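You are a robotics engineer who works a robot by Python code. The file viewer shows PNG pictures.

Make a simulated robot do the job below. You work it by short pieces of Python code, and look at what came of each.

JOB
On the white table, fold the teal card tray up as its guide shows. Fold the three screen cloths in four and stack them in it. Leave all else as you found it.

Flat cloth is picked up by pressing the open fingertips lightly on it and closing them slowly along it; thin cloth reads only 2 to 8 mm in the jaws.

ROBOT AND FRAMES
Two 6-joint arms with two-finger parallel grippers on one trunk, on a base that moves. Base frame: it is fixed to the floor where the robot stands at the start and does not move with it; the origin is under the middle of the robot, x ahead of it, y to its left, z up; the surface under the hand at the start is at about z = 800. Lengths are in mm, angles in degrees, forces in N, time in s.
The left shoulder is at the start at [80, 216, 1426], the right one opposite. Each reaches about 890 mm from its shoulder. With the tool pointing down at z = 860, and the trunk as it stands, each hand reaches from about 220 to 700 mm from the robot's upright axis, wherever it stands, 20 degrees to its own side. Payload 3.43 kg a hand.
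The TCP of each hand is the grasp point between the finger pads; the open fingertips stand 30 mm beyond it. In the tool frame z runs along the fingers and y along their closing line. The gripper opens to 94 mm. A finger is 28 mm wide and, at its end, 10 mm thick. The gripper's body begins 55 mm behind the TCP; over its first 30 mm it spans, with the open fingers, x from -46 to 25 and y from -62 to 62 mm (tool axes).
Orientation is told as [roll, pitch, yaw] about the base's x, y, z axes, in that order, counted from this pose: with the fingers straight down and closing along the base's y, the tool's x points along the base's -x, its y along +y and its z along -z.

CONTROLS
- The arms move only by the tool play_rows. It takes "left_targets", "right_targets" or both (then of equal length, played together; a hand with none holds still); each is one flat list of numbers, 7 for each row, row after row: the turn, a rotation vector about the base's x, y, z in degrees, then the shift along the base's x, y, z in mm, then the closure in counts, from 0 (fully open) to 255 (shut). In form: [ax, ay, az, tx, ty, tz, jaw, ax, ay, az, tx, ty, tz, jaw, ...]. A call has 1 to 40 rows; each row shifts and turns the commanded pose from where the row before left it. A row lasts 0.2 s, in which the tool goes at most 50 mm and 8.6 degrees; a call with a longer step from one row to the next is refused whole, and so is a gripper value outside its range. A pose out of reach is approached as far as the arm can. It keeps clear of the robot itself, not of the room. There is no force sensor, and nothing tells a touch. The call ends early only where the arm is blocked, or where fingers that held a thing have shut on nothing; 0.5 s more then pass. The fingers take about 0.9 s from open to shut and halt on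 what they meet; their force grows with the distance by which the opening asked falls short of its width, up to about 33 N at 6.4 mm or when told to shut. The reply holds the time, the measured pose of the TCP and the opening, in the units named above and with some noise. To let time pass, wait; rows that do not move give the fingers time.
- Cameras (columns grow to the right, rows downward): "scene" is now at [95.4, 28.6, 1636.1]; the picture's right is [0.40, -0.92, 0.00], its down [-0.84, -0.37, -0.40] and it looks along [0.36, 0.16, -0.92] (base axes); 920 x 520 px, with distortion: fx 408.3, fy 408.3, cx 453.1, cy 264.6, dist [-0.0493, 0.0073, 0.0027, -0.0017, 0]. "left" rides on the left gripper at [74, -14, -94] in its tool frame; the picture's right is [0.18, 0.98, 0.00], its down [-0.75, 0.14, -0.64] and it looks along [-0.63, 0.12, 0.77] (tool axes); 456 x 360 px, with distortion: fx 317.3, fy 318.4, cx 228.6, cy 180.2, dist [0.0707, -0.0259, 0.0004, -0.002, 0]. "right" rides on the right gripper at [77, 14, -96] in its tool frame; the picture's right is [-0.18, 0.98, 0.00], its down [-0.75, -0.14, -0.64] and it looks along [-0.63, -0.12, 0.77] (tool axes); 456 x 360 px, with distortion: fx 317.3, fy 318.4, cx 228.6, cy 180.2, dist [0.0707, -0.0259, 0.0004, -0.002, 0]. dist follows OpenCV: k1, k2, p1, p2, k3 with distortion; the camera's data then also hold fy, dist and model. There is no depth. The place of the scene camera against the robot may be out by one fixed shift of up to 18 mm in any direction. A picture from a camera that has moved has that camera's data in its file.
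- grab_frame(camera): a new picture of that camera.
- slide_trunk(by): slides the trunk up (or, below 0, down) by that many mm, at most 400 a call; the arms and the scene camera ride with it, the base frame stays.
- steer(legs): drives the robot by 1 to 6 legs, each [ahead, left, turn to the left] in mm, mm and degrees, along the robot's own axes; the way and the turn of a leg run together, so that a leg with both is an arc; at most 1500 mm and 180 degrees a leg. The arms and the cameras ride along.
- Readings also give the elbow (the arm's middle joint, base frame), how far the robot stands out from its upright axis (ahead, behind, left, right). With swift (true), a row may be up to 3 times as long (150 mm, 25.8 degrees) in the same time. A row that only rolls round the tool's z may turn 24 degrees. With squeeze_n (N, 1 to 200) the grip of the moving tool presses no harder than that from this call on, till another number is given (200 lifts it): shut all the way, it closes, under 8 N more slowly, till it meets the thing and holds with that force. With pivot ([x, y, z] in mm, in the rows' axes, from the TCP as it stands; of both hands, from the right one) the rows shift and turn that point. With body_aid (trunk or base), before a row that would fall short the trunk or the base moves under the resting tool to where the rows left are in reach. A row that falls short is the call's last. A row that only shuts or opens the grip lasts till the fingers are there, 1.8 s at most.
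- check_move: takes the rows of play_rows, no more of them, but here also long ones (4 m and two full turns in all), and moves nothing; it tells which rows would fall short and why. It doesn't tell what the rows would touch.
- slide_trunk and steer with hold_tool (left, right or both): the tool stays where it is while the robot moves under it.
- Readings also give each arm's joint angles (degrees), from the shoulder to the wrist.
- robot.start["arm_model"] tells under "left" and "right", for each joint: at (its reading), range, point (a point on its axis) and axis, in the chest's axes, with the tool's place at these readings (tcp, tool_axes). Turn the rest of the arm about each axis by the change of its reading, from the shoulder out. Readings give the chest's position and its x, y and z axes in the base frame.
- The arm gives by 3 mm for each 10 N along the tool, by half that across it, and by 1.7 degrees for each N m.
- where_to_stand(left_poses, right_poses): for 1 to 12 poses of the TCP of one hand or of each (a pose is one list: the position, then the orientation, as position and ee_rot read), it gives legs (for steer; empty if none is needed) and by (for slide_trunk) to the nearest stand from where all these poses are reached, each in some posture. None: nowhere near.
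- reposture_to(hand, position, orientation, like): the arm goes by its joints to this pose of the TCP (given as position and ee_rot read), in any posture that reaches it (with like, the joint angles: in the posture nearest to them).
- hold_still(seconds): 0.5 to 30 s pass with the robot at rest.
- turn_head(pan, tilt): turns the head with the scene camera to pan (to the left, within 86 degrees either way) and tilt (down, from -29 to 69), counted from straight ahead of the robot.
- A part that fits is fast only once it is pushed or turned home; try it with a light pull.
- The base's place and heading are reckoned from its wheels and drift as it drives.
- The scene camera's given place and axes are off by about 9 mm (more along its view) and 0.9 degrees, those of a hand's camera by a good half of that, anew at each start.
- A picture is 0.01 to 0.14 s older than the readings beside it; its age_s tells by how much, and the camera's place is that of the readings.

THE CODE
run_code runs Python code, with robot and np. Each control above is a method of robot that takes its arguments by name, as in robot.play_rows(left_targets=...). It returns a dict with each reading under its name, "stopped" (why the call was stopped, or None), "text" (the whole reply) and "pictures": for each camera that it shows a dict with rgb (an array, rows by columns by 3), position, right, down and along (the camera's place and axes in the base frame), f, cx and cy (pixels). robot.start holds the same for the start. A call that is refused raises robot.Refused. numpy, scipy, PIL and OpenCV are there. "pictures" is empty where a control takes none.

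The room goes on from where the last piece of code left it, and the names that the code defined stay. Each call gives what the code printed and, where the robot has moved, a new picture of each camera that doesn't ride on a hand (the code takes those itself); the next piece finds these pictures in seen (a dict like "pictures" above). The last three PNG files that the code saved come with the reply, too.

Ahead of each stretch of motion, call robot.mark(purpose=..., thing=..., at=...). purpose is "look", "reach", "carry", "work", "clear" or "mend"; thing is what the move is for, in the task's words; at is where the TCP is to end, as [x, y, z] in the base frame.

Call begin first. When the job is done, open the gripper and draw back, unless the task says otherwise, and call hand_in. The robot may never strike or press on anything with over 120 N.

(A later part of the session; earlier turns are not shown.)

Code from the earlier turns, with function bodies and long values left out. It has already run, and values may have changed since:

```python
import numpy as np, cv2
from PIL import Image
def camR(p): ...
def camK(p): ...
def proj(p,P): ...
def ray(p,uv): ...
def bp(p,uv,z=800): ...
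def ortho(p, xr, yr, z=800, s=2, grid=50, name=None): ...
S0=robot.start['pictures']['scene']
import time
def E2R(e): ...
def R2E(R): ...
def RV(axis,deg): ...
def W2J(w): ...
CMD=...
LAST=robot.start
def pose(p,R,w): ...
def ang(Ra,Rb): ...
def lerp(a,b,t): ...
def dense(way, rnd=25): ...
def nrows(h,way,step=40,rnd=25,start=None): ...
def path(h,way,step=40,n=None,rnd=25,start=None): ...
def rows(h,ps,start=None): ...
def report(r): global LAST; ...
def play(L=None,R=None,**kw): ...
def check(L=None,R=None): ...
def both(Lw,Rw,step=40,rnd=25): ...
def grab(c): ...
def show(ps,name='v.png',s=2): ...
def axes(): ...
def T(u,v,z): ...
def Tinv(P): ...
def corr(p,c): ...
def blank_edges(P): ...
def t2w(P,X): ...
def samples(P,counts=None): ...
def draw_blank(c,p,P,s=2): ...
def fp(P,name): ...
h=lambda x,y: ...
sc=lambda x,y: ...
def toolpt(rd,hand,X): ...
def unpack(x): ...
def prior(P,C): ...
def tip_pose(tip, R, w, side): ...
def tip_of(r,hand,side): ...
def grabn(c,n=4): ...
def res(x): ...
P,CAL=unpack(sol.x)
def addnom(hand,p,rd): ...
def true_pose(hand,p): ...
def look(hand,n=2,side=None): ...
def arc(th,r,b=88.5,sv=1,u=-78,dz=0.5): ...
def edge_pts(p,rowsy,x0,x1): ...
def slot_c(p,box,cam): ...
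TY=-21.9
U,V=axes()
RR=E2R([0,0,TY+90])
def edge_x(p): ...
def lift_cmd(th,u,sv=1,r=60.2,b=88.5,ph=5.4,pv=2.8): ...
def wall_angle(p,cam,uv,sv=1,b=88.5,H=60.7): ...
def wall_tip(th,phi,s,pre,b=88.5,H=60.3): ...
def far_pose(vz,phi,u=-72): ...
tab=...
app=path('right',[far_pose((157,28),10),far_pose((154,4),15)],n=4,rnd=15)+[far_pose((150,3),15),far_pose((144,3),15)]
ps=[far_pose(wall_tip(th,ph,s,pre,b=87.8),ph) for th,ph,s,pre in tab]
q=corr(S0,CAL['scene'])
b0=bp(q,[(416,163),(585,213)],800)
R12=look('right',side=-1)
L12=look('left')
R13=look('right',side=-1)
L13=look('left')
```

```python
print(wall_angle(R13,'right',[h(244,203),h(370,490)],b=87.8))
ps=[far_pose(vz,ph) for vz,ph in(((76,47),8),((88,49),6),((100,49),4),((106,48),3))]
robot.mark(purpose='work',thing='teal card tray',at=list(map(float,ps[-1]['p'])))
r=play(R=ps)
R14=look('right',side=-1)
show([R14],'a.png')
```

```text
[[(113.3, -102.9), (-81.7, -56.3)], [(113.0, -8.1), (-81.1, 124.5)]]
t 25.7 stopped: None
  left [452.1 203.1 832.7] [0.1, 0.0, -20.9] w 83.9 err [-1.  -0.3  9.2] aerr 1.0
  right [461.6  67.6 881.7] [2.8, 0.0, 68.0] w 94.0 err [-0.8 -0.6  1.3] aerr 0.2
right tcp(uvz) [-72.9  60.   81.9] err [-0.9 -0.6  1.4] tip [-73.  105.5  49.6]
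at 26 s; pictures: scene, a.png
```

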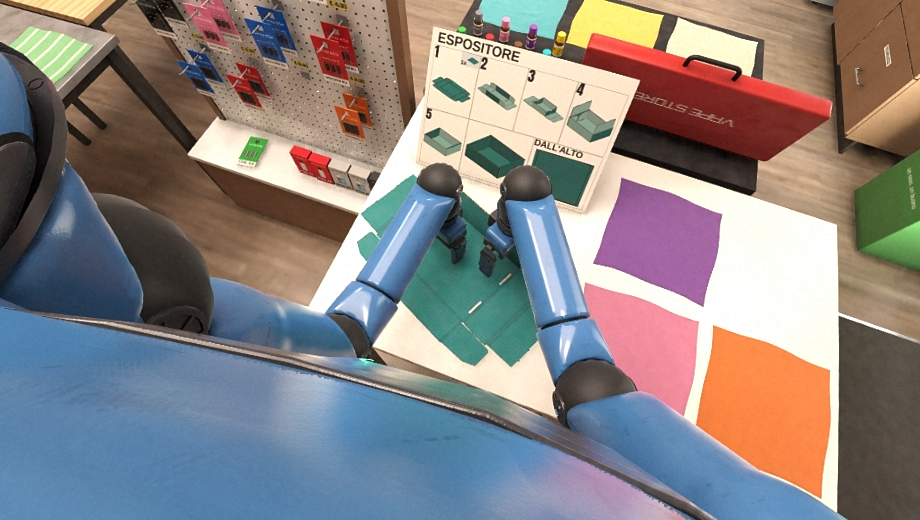

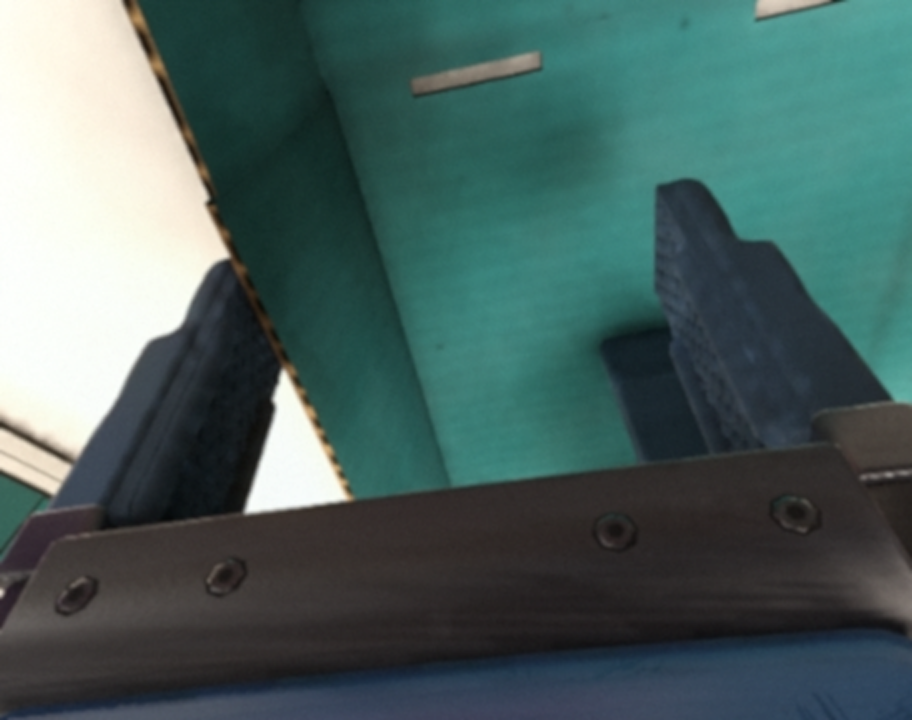

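```python
print(wall_angle(R14,'right',[h(212,205),h(348,495)],b=87.8), slot_c(R14,(200,20,280,55),'right'))
```

```text
[[(74.0, -104.6), (-26.3, -69.9)], [(73.1, -7.5), (-24.8, 91.4)]] [-102.29   45.7 ]
at 26 s; pictures: none, as the robot has not moved
```

```python
ps=[far_pose(wall_tip(th,ph,s,0,b=87.8),ph) for th,ph,s in((82,3,11),(98,3,12),(113,3,12),(126,3,12),(135,3,12),(139,3,12))]
check(R=ps)
robot.mark(purpose='work',thing='teal card tray',at=list(map(float,ps[-1]['p'])))
r=play(R=ps)
R15=look('right',side=-1)
ps=[far_pose(vz,3) for vz in((58,42),(72,50),(88,52),(100,52),(105,52))]
r=play(R=ps)
R16=look('right',side=-1)
show([R15,R16],'a.png')
```

```text
every row is in reach
t 27.3 stopped: None
  left [452.1 203.1 832.7] [0.1, 0.0, -20.9] w 83.9 err [-1.  -0.3  9.2] aerr 1.0
  right [412.4  87.9 869.1] [2.3, -0.1, 68.0] w 94.0 err [ 0.1 -0.4  2.7] aerr 0.7
right tcp(uvz) [-72.4   6.9  69.1] err [-0.4  0.2  2.7] tip [-72.4  52.7  37.2]
t 28.6 stopped: None
  left [452.1 203.1 832.7] [0.1, 0.0, -20.9] w 83.9 err [-1.  -0.3  9.2] aerr 1.0
  right [460.1  67.6 884.9] [3.0, 0.0, 68.0] w 94.0 err [-1.4 -0.9  0.5] aerr 0.1
right tcp(uvz) [-73.4  58.6  84.9] err [-1.4 -1.   0.4] tip [-73.5 104.   52.5]
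at 29 s; pictures: scene, a.png
```

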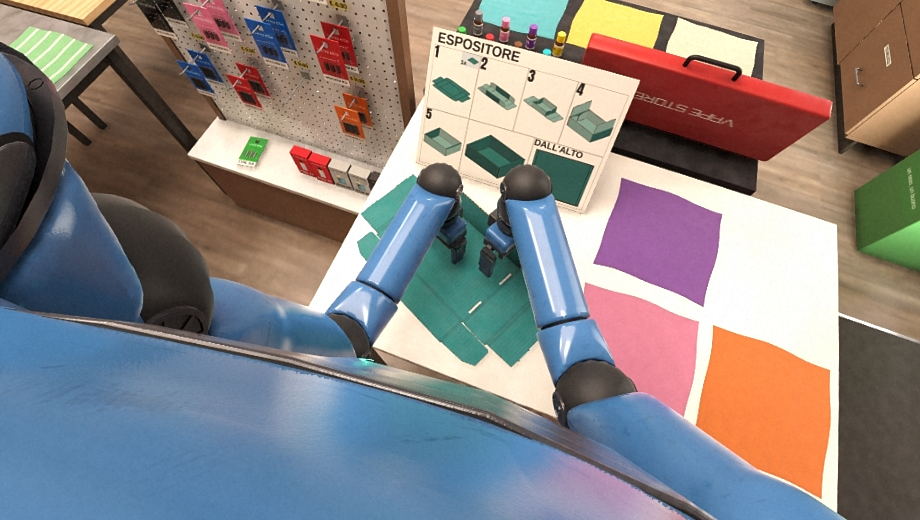

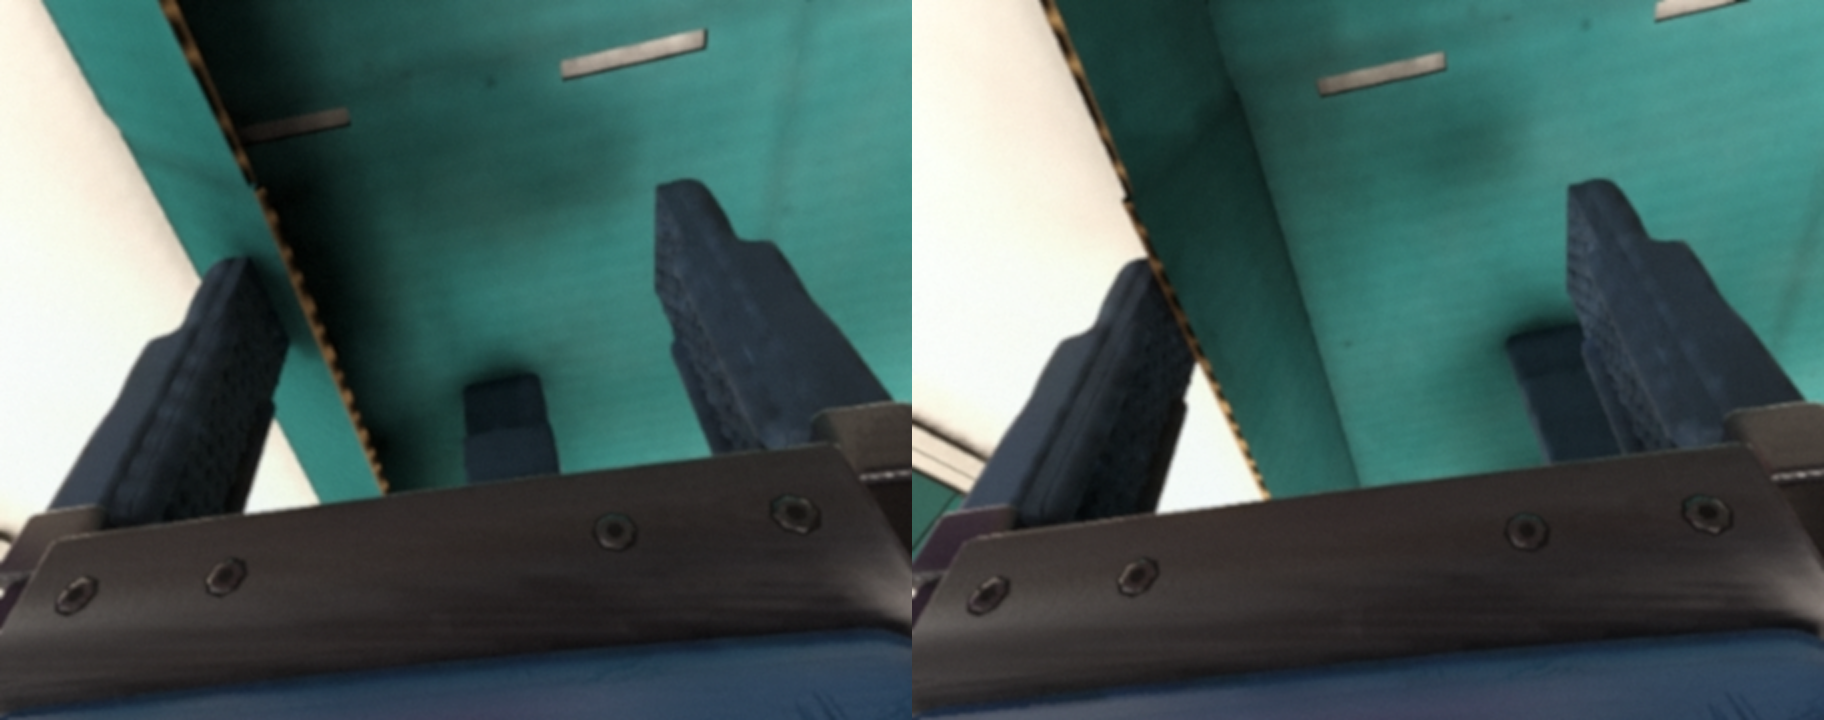

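```python
print(wall_angle(R15,'right',[h(260,190),h(384,490)],b=87.8))
print(wall_angle(R16,'right',[h(215,203),h(354,495)],b=87.8))
ps=[far_pose(vz,ph) for vz,ph in(((112,48),6),((122,41),10),((130,33),14),((134,28),16))]
robot.mark(purpose='work',thing='teal card tray',at=list(map(float,ps[-1]['p'])))
r=play(R=ps)
R17=look('right',side=-1)
show([R17],'a.png')
```

```text
[[(137.9, -103.2), (-97.7, -62.7)], [(137.5, -0.9), (-96.8, 120.2)]]
[[(75.1, -104.5), (-28.4, -69.2)], [(75.3, -5.1), (-28.8, 99.0)]]
t 29.8 stopped: None
  left [452.1 203.1 832.7] [0.1, 0.0, -20.9] w 83.9 err [-1.  -0.3  9.2] aerr 1.0
  right [494.9  54.3 870.5] [15.9, -0.3, 68.1] w 94.0 err [-1.4 -0.3  0.7] aerr 0.3
right tcp(uvz) [-72.8  95.9  70.6] err [-0.8 -1.2  0.8] tip [-72.7 132.9  28.9]
at 30 s; pictures: scene, a.png
```

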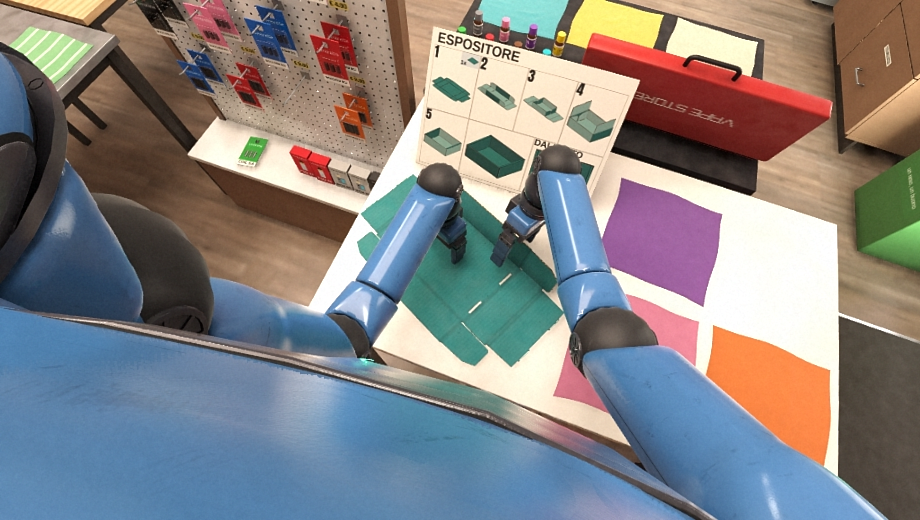

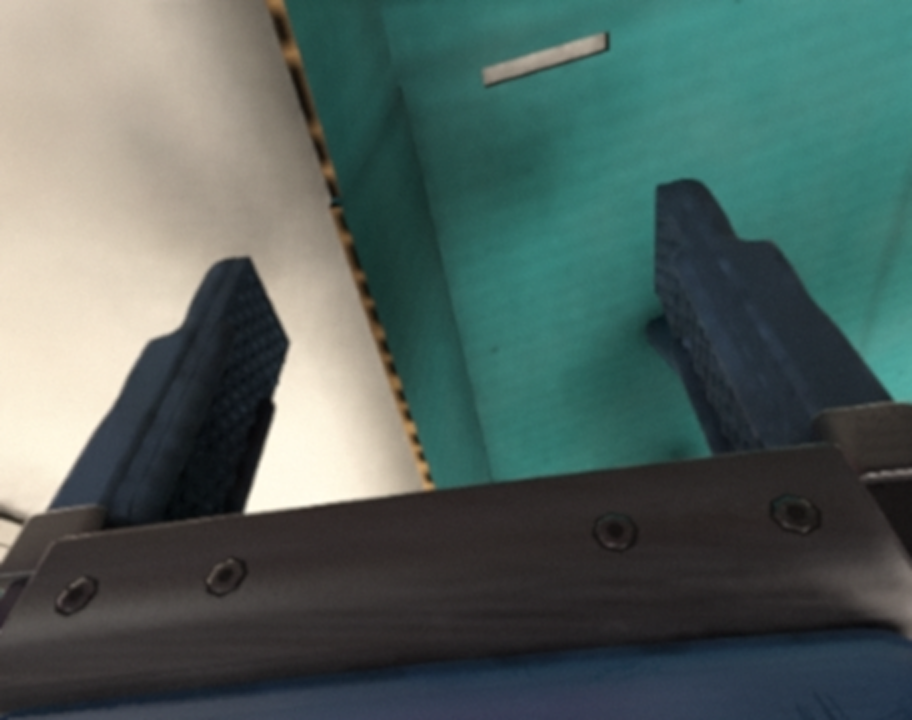

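```python
print(wall_angle(R17,'right',[h(336,208),h(428,487)],b=87.8))
time.sleep(2.4)
R18=grabn('right',2)
print(np.abs(R18['rgb'].astype(int)-R17['rgb']).mean(), edge_pts(R17,[120,160,200],140,220)[:,0],edge_pts(R18,[120,160,200],140,220)[:,0])
```

```text
[[(68.1, -104.7), (-66.7, -54.9)], [(67.4, -20.3), (-65.4, 110.4)]]
10.009318144899286 [175.37172224 184.63283902 198.67802626] [175.32571987 184.61584581 198.68957245]
at 30 s; pictures: none, as the robot has not moved
```

```python
ps=[far_pose((120,37),12)]+[far_pose(wall_tip(th,ph,s,0,b=87.8),ph) for th,ph,s in((72,8,12),(96,5,12),(120,4,12),(142,4,12),(160,4,12),(172,4,12),(177,4,12))]
print([np.round(Tinv(q['p']),1).tolist() for q in ps])
check(R=ps)
robot.mark(purpose='work',thing='teal card tray',at=list(map(float,ps[-1]['p'])))
r=play(R=ps)
R19=look('right',side=-1)
show([R19],'a.png')
```

```text
[[-72.0, 80.3, 76.1], [-72.0, 63.3, 82.9], [-72.0, 39.5, 83.6], [-72.0, 19.7, 77.0], [-72.0, 5.6, 65.2], [-72.0, -2.0, 52.2], [-72.0, -4.7, 42.4], [-72.0, -5.2, 38.2]]
every row is in reach
t 31.9 stopped: None
  left [451.9 202.9 832.7] [0.2, -0.2, -20.8] w 83.2 err [-1.2 -0.5  9.2] aerr 0.9
  right [403.9  92.  855. ] [-0.1, 0.0, 67.2] w 94.0 err [ 2.5 -0.7 16.8] aerr 4.2
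right tcp(uvz) [-71.8  -4.4  51.1] err [ 0.2  0.8 12.9] tip [-72.4  42.2  20.6]
at 33 s; pictures: scene, a.png
```

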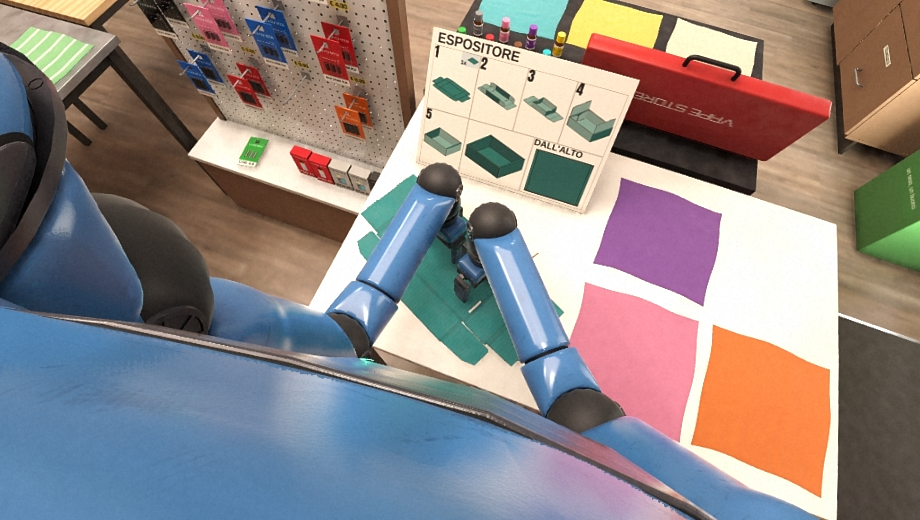

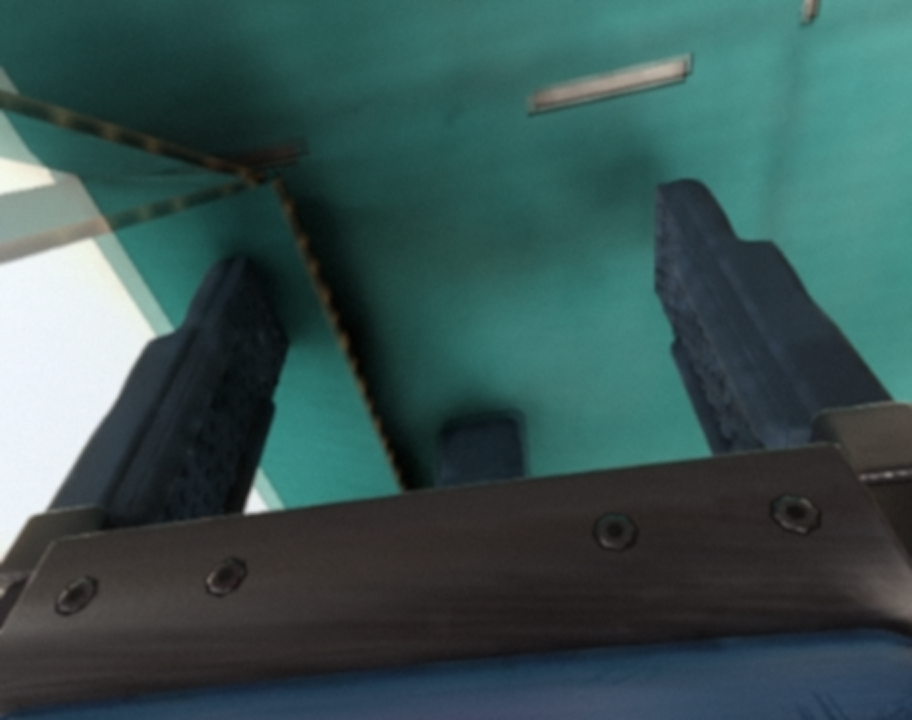

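```python
ps=[far_pose(vz,3) for vz in((43,20),(47,31),(58,43),(74,52),(92,54),(108,53),(114,52))]
robot.mark(purpose='mend',thing='teal card tray',at=list(map(float,ps[-1]['p'])))
r=play(R=ps)
R20=look('right',side=-1);L20=look('left')
show([L20,R20],'a.png')
```

```text
t 34.4 stopped: None
  left [452.1 202.9 832.7] [0.1, 0.0, -20.8] w 83.2 err [-1.  -0.5  9.2] aerr 1.0
  right [468.7  64.4 885.9] [2.9, -0.1, 68.2] w 94.0 err [-1.2 -0.8  1.5] aerr 0.2
right tcp(uvz) [-73.2  68.1  86.1] err [-1.2 -0.5  1.7] tip [-73.2 113.6  53.9]
left tcp(uvz) [49.1  0.7 32.6] err [-0.9 -0.8  9.1]
at 34 s; pictures: scene, a.png
```

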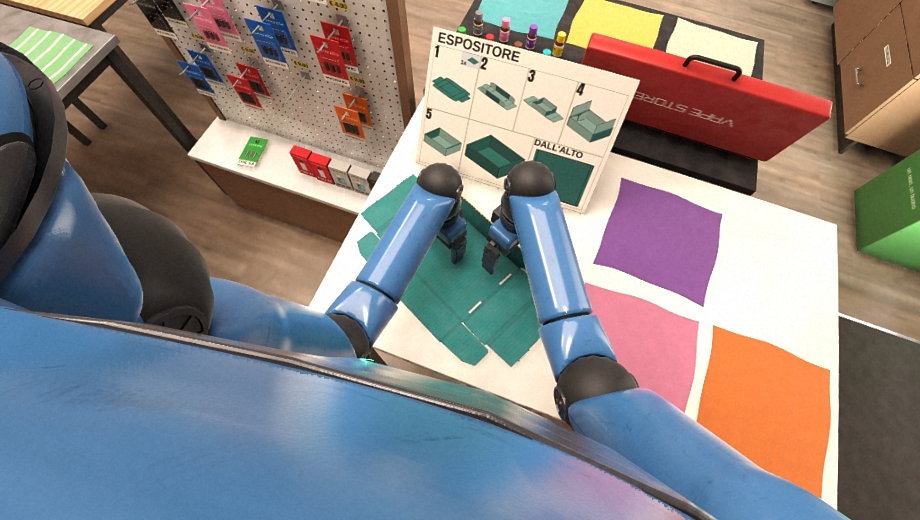

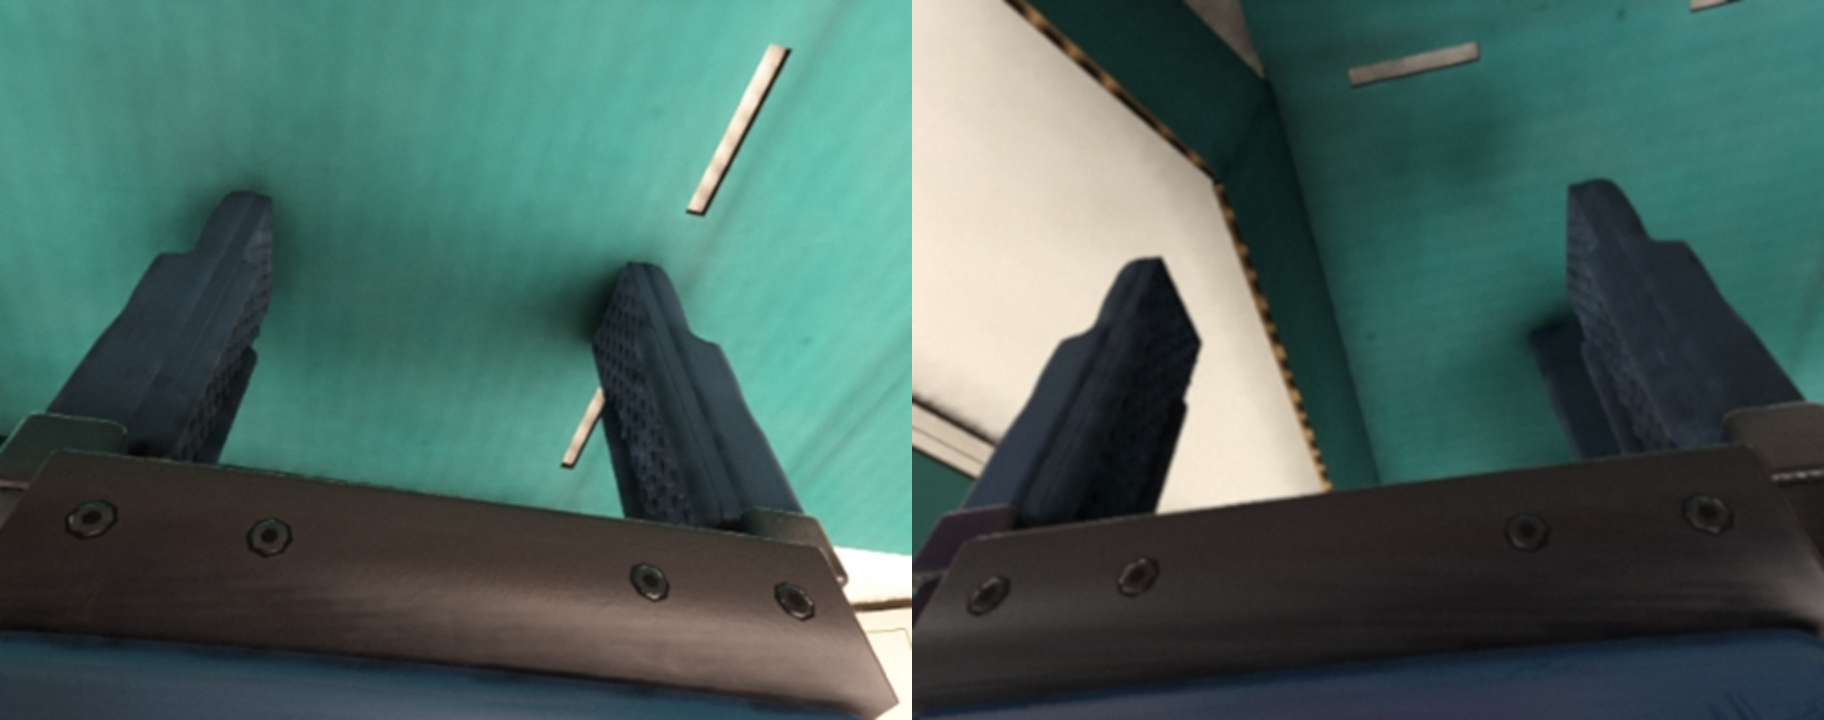

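```python
print(wall_angle(R20,'right',[h(307,186),h(413,488)],b=87.8), slot_c(R20,(212,15,290,50),'right'))
q=corr(R20,CAL['right']); print(np.round(Tinv(bp(q,[h(300,178),h(200,88),h(105,2)],860.5)),1))
print(wall_angle(R19,'right',[h(280,186),h(406,488)],b=87.8))
S3=grabn('scene',3)
Image.fromarray(S3['rgb']).crop((330,150,610,380)).resize((1400,1150),Image.LANCZOS).save('c.png')
```

```text
[[(85.2, -104.3), (-54.2, -59.5)], [(84.3, -3.9), (-52.4, 126.2)]] [-102.38   46.17]
[[-105.3   94.3   60.5]
 [-125.6  106.3   60.5]
 [-141.4  115.6   60.5]]
[[(163.6, -100.6), (-123.3, -73.6)], [(165.2, 9.5), (-125.6, 87.2)]]
at 34 s; pictures: c.png
```

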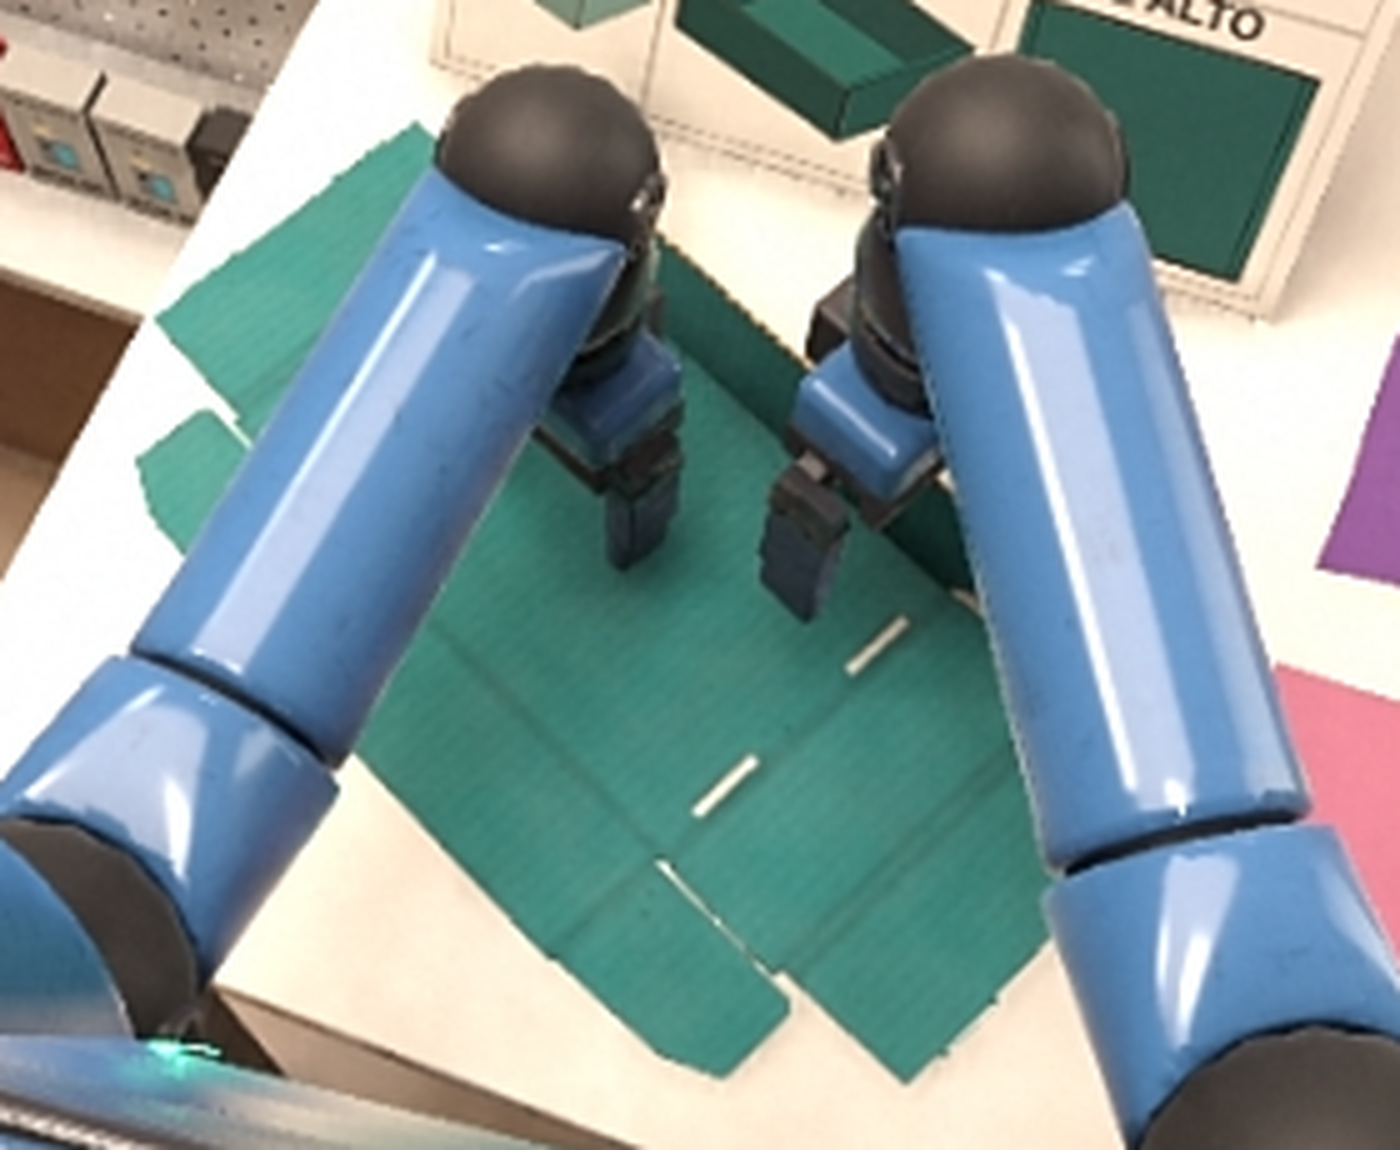

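```python
def near_pose(vz,phi,u=-72): return tip_pose(T(u,-vz[0],vz[1]),RV(U,-phi)@RR,94,1)
up=far_pose((108,75),0)
for vz,ph in(((155,2),2.6),((155,3),8),((155,3),12),((155,3),15),((141,20),12),((141,20),18),((130,35),18),((130,35),24),((110,45),24),((45,25),3)):
    r_=robot.check_move(right_targets=rows('right',[up,near_pose((120,70),0),near_pose(vz,ph)])); print(vz,ph,r_['text'][:110])
print(slot_c(L20,(330,10,405,115),'left'))
ortho(corr(S3,CAL['scene']),(200,520),(-120,420),z=802.3,s=2.5,name='o.png',grid=0)
q=corr(S3,CAL['scene'])
print(np.round(Tinv(bp(q,[sc(553,957),sc(660,861),sc(906,1082),sc(156,320),sc(416,121)],802.3)),1))
```

```text
(155, 2) 2.6 right hand would fall short: row 3 (row 3: the arm would meet the other arm; short by 34.0 mm and 1.0 degrees;
(155, 3) 8 right hand would fall short: row 3 (row 3: the arm would meet the other arm; short by 44.0 mm and 5.0 degrees;
(155, 3) 12 right hand would fall short: row 3 (row 3: the arm would meet the robot's body; short by 48.0 mm and 8.0 degre
(155, 3) 15 right hand would fall short: row 3 (row 3: the arm would meet the other arm; short by 49.0 mm and 11.0 degrees
(141, 20) 12 right hand would fall short: row 3 (row 3: the arm would meet the other arm; short by 28.0 mm and 7.0 degrees;
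(141, 20) 18 right hand would fall short: row 3 (row 3: the arm would meet the robot's body; short by 32.0 mm and 12.0 degr
(130, 35) 18 right hand would fall short: row 3 (row 3: the arm would meet the robot's body; short by 18.0 mm and 10.0 degr
(130, 35) 24 right hand would fall short: row 3 (row 3: the arm would meet the robot's body; short by 22.0 mm and 16.0 degr
(110, 45) 24 right hand would fall short: row 3 (row 3: the arm would meet the robot's body; short by 7.0 mm and 15.0 degre
(45, 25) 3 every row is in reach
[101.33 -47.34]
[[-104.9 -148.3    2.3]
 [-106.1  -89.     2.3]
 [-238.2  -80.8    2.3]
 [ 237.8  -79.7    2.3]
 [ 238.7   80.9    2.3]]
at 34 s; pictures: scene, o.png
```

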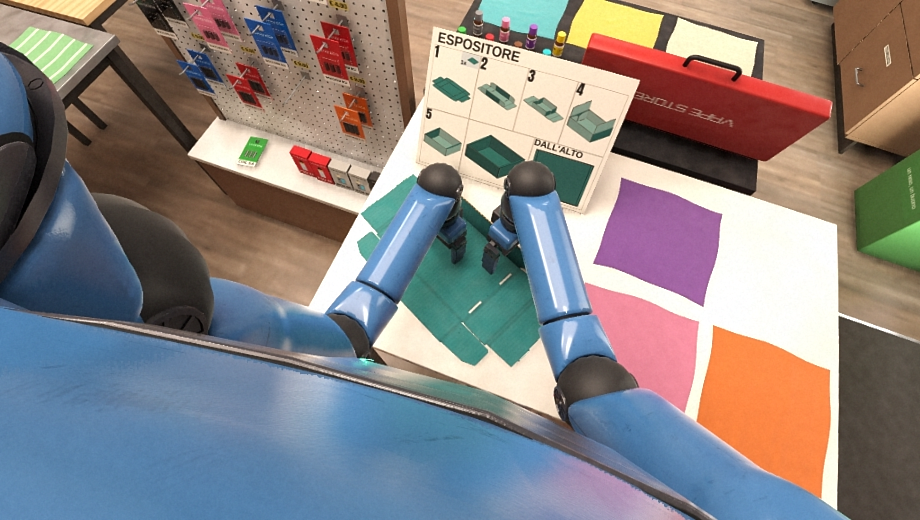

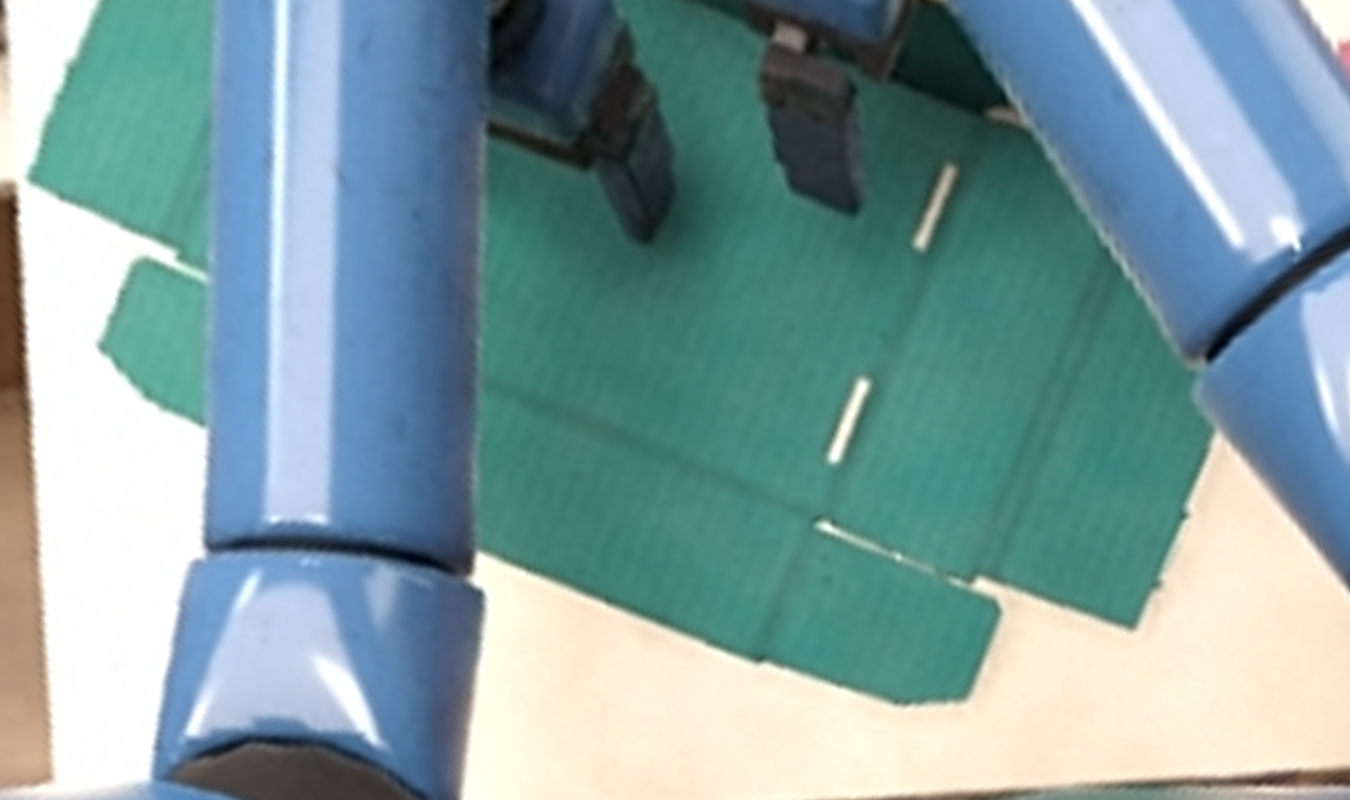

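```python
RLv=E2R([0,0,TY-90]); RU=E2R([0,0,TY])
print(RLv[:,1]@V)
def nearL(vz,phi,u=72): return tip_pose(T(u,-vz[0],vz[1]),RV(U,-phi)@RLv,94,-1)
def chk(Lw,Rw,shift=(0,0,0)):
    def sh(q): return pose(q['p']-np.array(shift),q['R'],q['w'])
    Lw=[sh(q) for q in Lw];Rw=[sh(q) for q in Rw]
    n=max(len(Lw),len(Rw)); Lw+=[Lw[-1]]*(n-len(Lw)); Rw+=[Rw[-1]]*(n-len(Rw))
    return robot.check_move(left_targets=rows('left',Lw),right_targets=rows('right',Rw))['text']
Lup=pose(T(72,0,90),E2R([0,0,TY]),94); Lup2=pose(T(72,-40,90),RLv,94)
Rhold=pose(T(-50,0,32),RU,84); Rup=pose(T(-72,40,110),RR,94)
for shift in((0,0,0),(-60,0,0)):
  for u in(72,88):
    for vz,ph in(((155,2),2.6),((155,3),15),((141,20),20),((130,35),26),((110,45),24),((45,25),3)):
        print(shift,u,vz,ph,chk([Lup,Lup2,Lup2,nearL(vz,ph,u)],[Rup,pose(T(-60,10,90),RU,84),Rhold],shift)[:120])
```

```text
1.0
(0, 0, 0) 72 (155, 2) 2.6 every row is in reach
(0, 0, 0) 72 (155, 3) 15 every row is in reach
(0, 0, 0) 72 (141, 20) 20 every row is in reach
(0, 0, 0) 72 (130, 35) 26 every row is in reach
(0, 0, 0) 72 (110, 45) 24 every row is in reach
(0, 0, 0) 72 (45, 25) 3 every row is in reach
(0, 0, 0) 88 (155, 2) 2.6 every row is in reach
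(0, 0, 0) 88 (155, 3) 15 every row is in reach
(0, 0, 0) 88 (141, 20) 20 every row is in reach
(0, 0, 0) 88 (130, 35) 26 every row is in reach
(0, 0, 0) 88 (110, 45) 24 every row is in reach
(0, 0, 0) 88 (45, 25) 3 every row is in reach
(-60, 0, 0) 72 (155, 2) 2.6 every row is in reach
(-60, 0, 0) 72 (155, 3) 15 every row is in reach
(-60, 0, 0) 72 (141, 20) 20 every row is in reach
(-60, 0, 0) 72 (130, 35) 26 every row is in reach
(-60, 0, 0) 72 (110, 45) 24 every row is in reach
(-60, 0, 0) 72 (45, 25) 3 every row is in reach
(-60, 0, 0) 88 (155, 2) 2.6 every row is in reach
(-60, 0, 0) 88 (155, 3) 15 every row is in reach
(-60, 0, 0) 88 (141, 20) 20 every row is in reach
(-60, 0, 0) 88 (130, 35) 26 every row is in reach
(-60, 0, 0) 88 (110, 45) 24 every row is in reach
(-60, 0, 0) 88 (45, 25) 3 every row is in reach
at 34 s; pictures: scene
```

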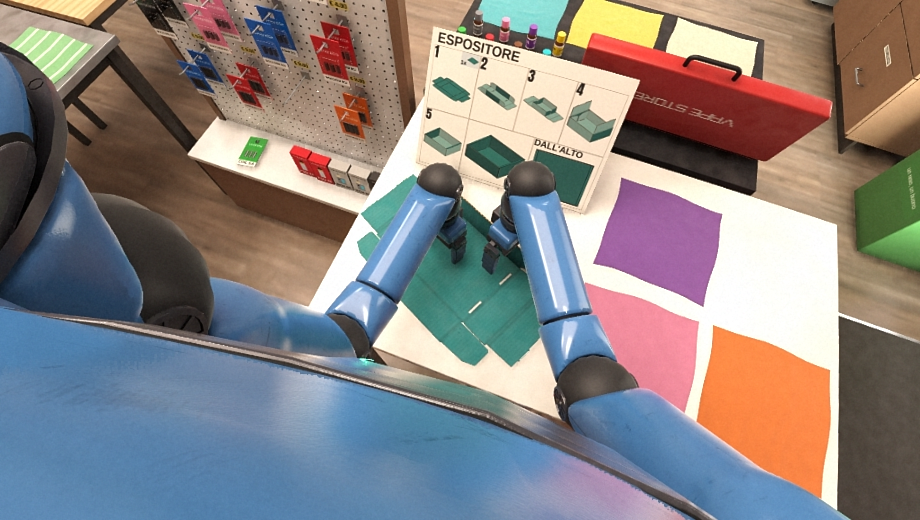

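```python
TC=T(0,-0.3,0)
Rhold=pose(T(-50,0,23.5),RV(V,-1)@RU,84)
Rw=[far_pose((113,80),0),pose(T(-68,20,108),E2R([0,0,TY+35]),90),pose(T(-52,0,70),RU,84),pose(T(-50,0,38),RU,84)]
Lw=[pose(T(54,-4,55),E2R([0,0,TY-4]),86),pose(T(74,-70,70),E2R([0,0,TY-60]),94),nearL((154,25),2.6),nearL((154,9),2.6)]
L,R=both(Lw,Rw,step=38)
R+=path('right',[Rhold],n=2,start=R[-1])
print(len(L)); c=check(L,R)
if 'every row' in c['text']:
    robot.mark(purpose='reach',thing='teal card tray',at=list(map(float,L[-1]['p'])))
    r=play(L,R)
    L21=look('left',side=-1);R21=look('right'); show([L21,R21],'a.png')
```

```text
16
every row is in reach
t 39.2 stopped: None
  left [359.  264.1 841.9] [2.7, 0.2, -112.0] w 92.9 err [-0.  -0.8  0.8] aerr 0.2
  right [414.9 111.6 833. ] [-0.1, -0.1, -22.1] w 83.9 err [0.8 0.3 9.5] aerr 0.9
left tcp(uvz) [  69.5 -107.6   41.9] err [-2.5  0.8  0.8] tip [  69.7 -152.6    9.8]
right tcp(uvz) [-48.9   1.1  33.1] err [1.1 1.1 9.6]
at 39 s; pictures: scene, a.png
```

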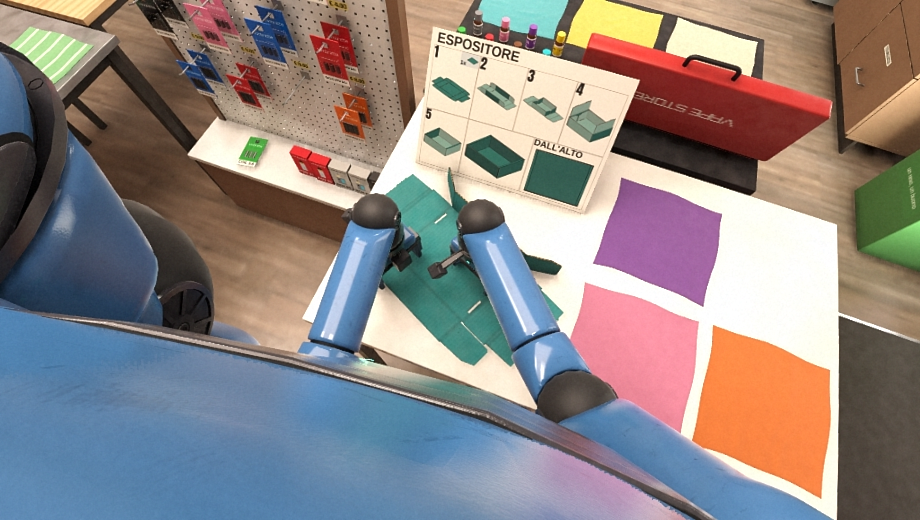

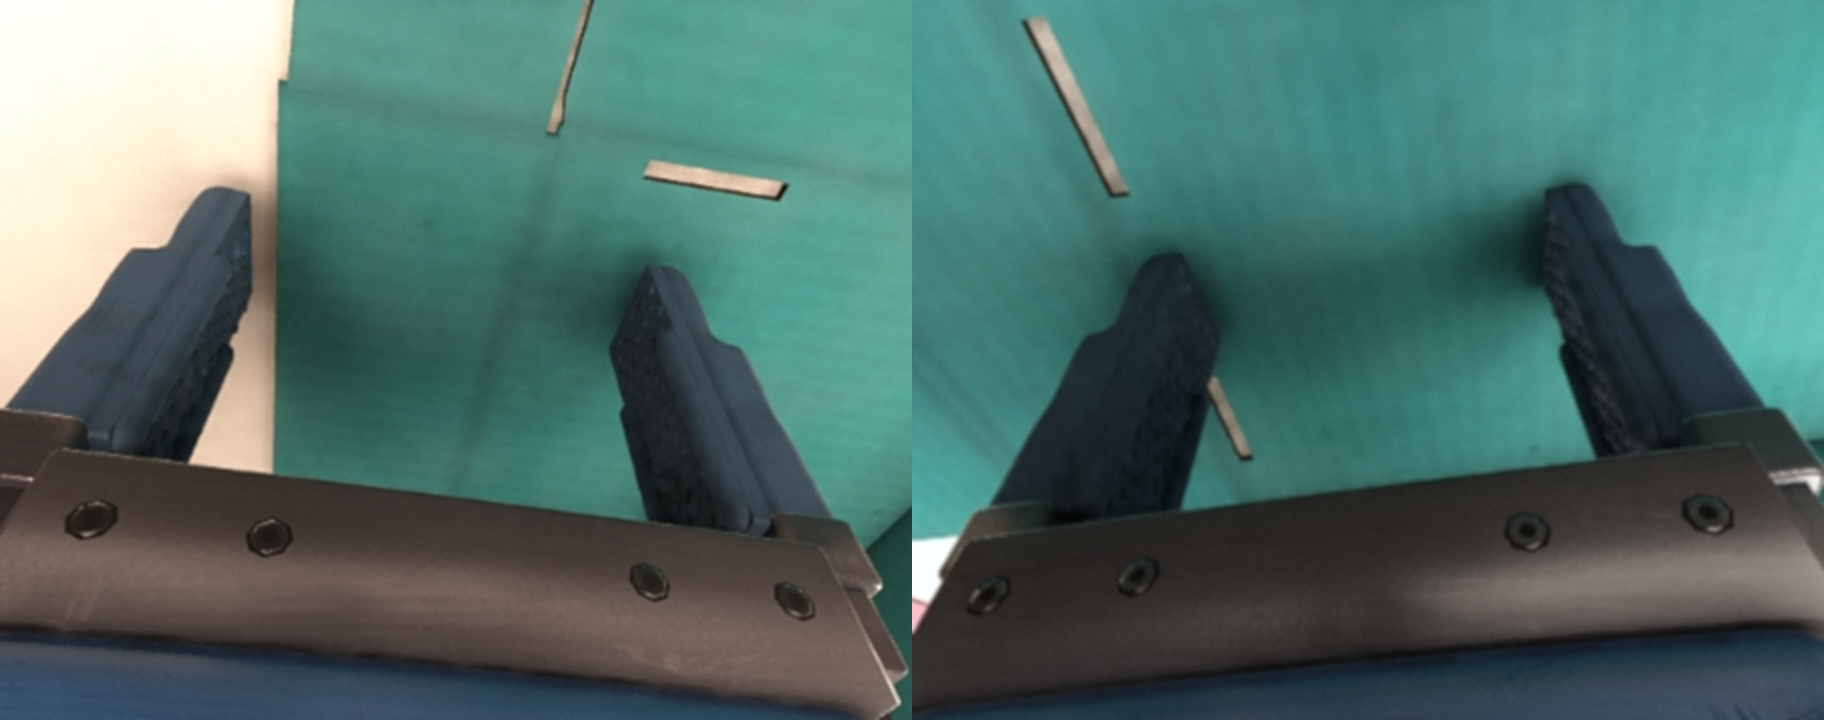

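```python
e=Tinv(bp(corr(L21,CAL['left']),edge_pts(L21,[50,70,180,200,220],120,200),802.3))[:,:2]; print(np.round(e,1))
def rd(hand,side=None):
    p=np.array(LAST[hand+'_position']); s='%s read tcp %s err %s'%(hand,np.round(Tinv(p),1),np.round(Tinv(p)-Tinv(CMD[hand]['p']),1))
    if side: s+=' tip %s'%np.round(Tinv(tip_of(LAST,hand,side)),1)
    print(s)
rd('left',-1)
ps=[nearL(vz,2.6) for vz in((153.5,3),(151,-1),(147,-1.5),(142.8,-1.5))]
robot.mark(purpose='work',thing='teal card tray',at=list(map(float,ps[-1]['p'])))
r=play(L=ps); rd('left',-1)
L22=grabn('left',2)
e=Tinv(bp(corr(L22,CAL['left']),edge_pts(L22,[55,70,190,200,220],100,200),802.3))[:,:2]; print(np.round(e,1))
show([L22],'a.png')
```

```text
[[ 101.1 -148.9]
 [  92.3 -149. ]
 [  26.6 -149.4]
 [  10.3 -149.3]
 [  -7.9 -149.4]]
left read tcp [  71.2 -108.1   41.9] err [-0.8  0.3  0.8] tip [  71.4 -153.1    9.7]
t 40.4 stopped: None
  left [364.9 262.2 831.6] [1.6, 0.2, -112.1] w 94.0 err [-4.5  1.4  1. ] aerr 1.0
  right [415.3 111.9 833. ] [-0.1, -0.4, -22.2] w 84.2 err [1.2 0.6 9.5] aerr 1.0
left read tcp [  71.6 -101.9   31.6] err [-0.4 -4.7  1. ] tip [  71.9 -148.1    0.3]
[[ 101.8 -148. ]
 [  95.6 -148. ]
 [  27.  -148.7]
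 [  19.2 -148.6]
 [   2.3 -148.7]]
at 40 s; pictures: scene, a.png
```

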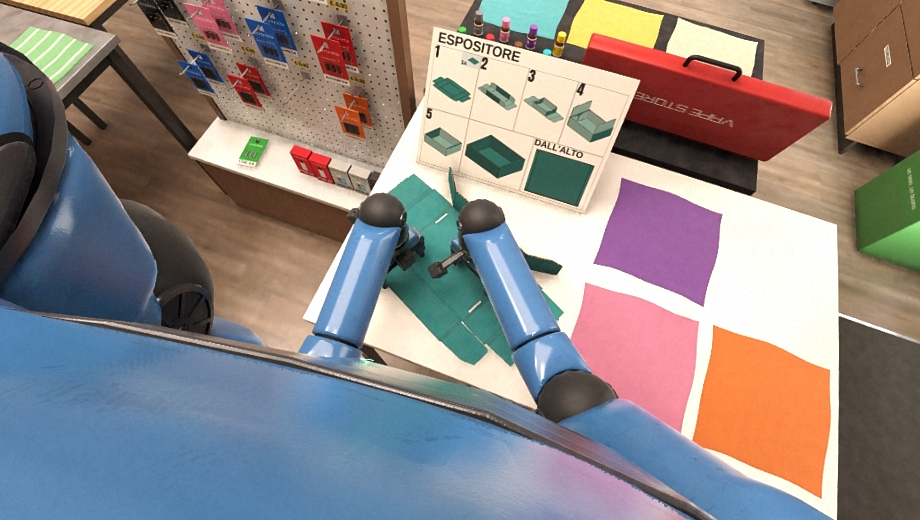

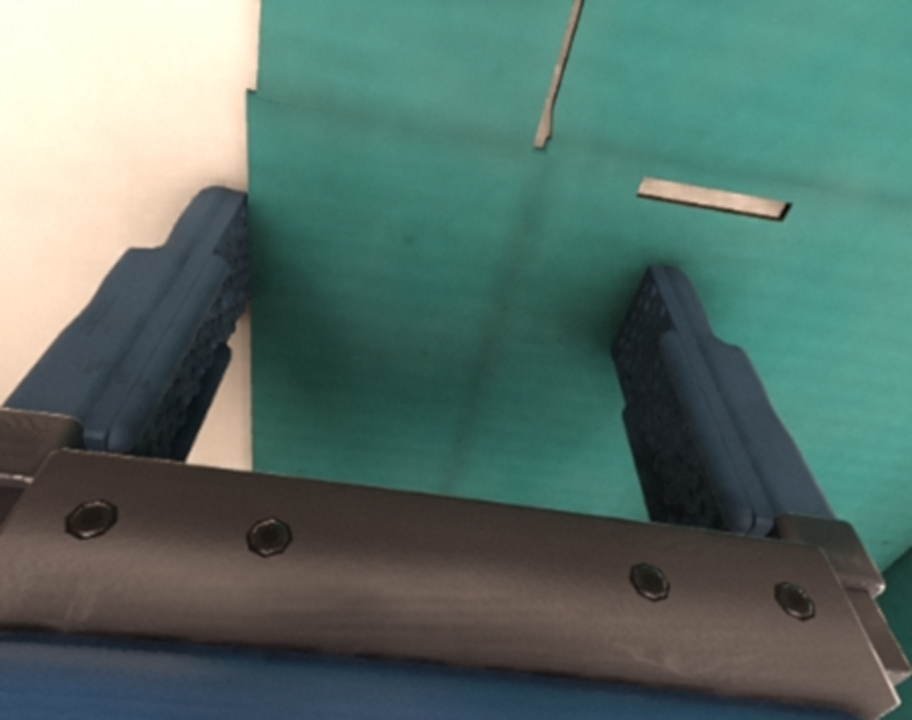

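```python
def lift_vz(th,r=60.2,b=88.0,ph=5.6,pv=3.4):
    t=np.radians(th); return (b+(r-ph)*np.cos(t),(r-pv)*np.sin(t)-.3)
ps=[nearL((142.8,z),2.6) for z in(0,1.5,3.5)]+[nearL(lift_vz(th),ph) for th,ph in((7,2),(11,1),(16,-1),(22,-3.5),(28,-6),(34,-8.5),(40,-11),(46,-13),(52,-15),(56,-16))]
p2=path('left',[nearL((133,55),-12),nearL((156,32),4),nearL((156,14),12)],n=5,rnd=15,start=ps[-1])
c=check(L=ps+p2)
if 'every row' in c['text']:
    robot.mark(purpose='work',thing='teal card tray',at=list(map(float,p2[-1]['p'])))
    r=play(L=ps); rd('left',-1); L23=grabn('left',2)
    r=play(L=p2); rd('left',-1); L24=grabn('left',2)
    show([L23,L24],'a.png')
```

```text
every row is in reach
t 43.6 stopped: None
  left [399.1 248.4 863.5] [-15.8, 0.3, -111.8] w 92.9 err [-0.1 -0.4  0.8] aerr 0.4
  right [416.1 112.4 833. ] [-0.1, -0.3, -22.4] w 84.6 err [2.  1.1 9.5] aerr 1.1
left read tcp [ 71.6 -65.1  63.5] err [-0.4  0.   0.8] tip [  71.6 -117.9   47.3]
t 45.6 stopped: None
  left [352.  267.4 853.6] [11.9, 0.0, -111.9] w 92.9 err [ 0.3 -0.5  0.5] aerr 0.1
  right [416.1 112.5 833. ] [-0.1, -0.3, -22.4] w 84.6 err [2.  1.2 9.5] aerr 1.1
left read tcp [  71.7 -115.9   53.6] err [-0.3  0.4  0.5] tip [  71.7 -155.1   14.7]
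at 46 s; pictures: scene, a.png
```

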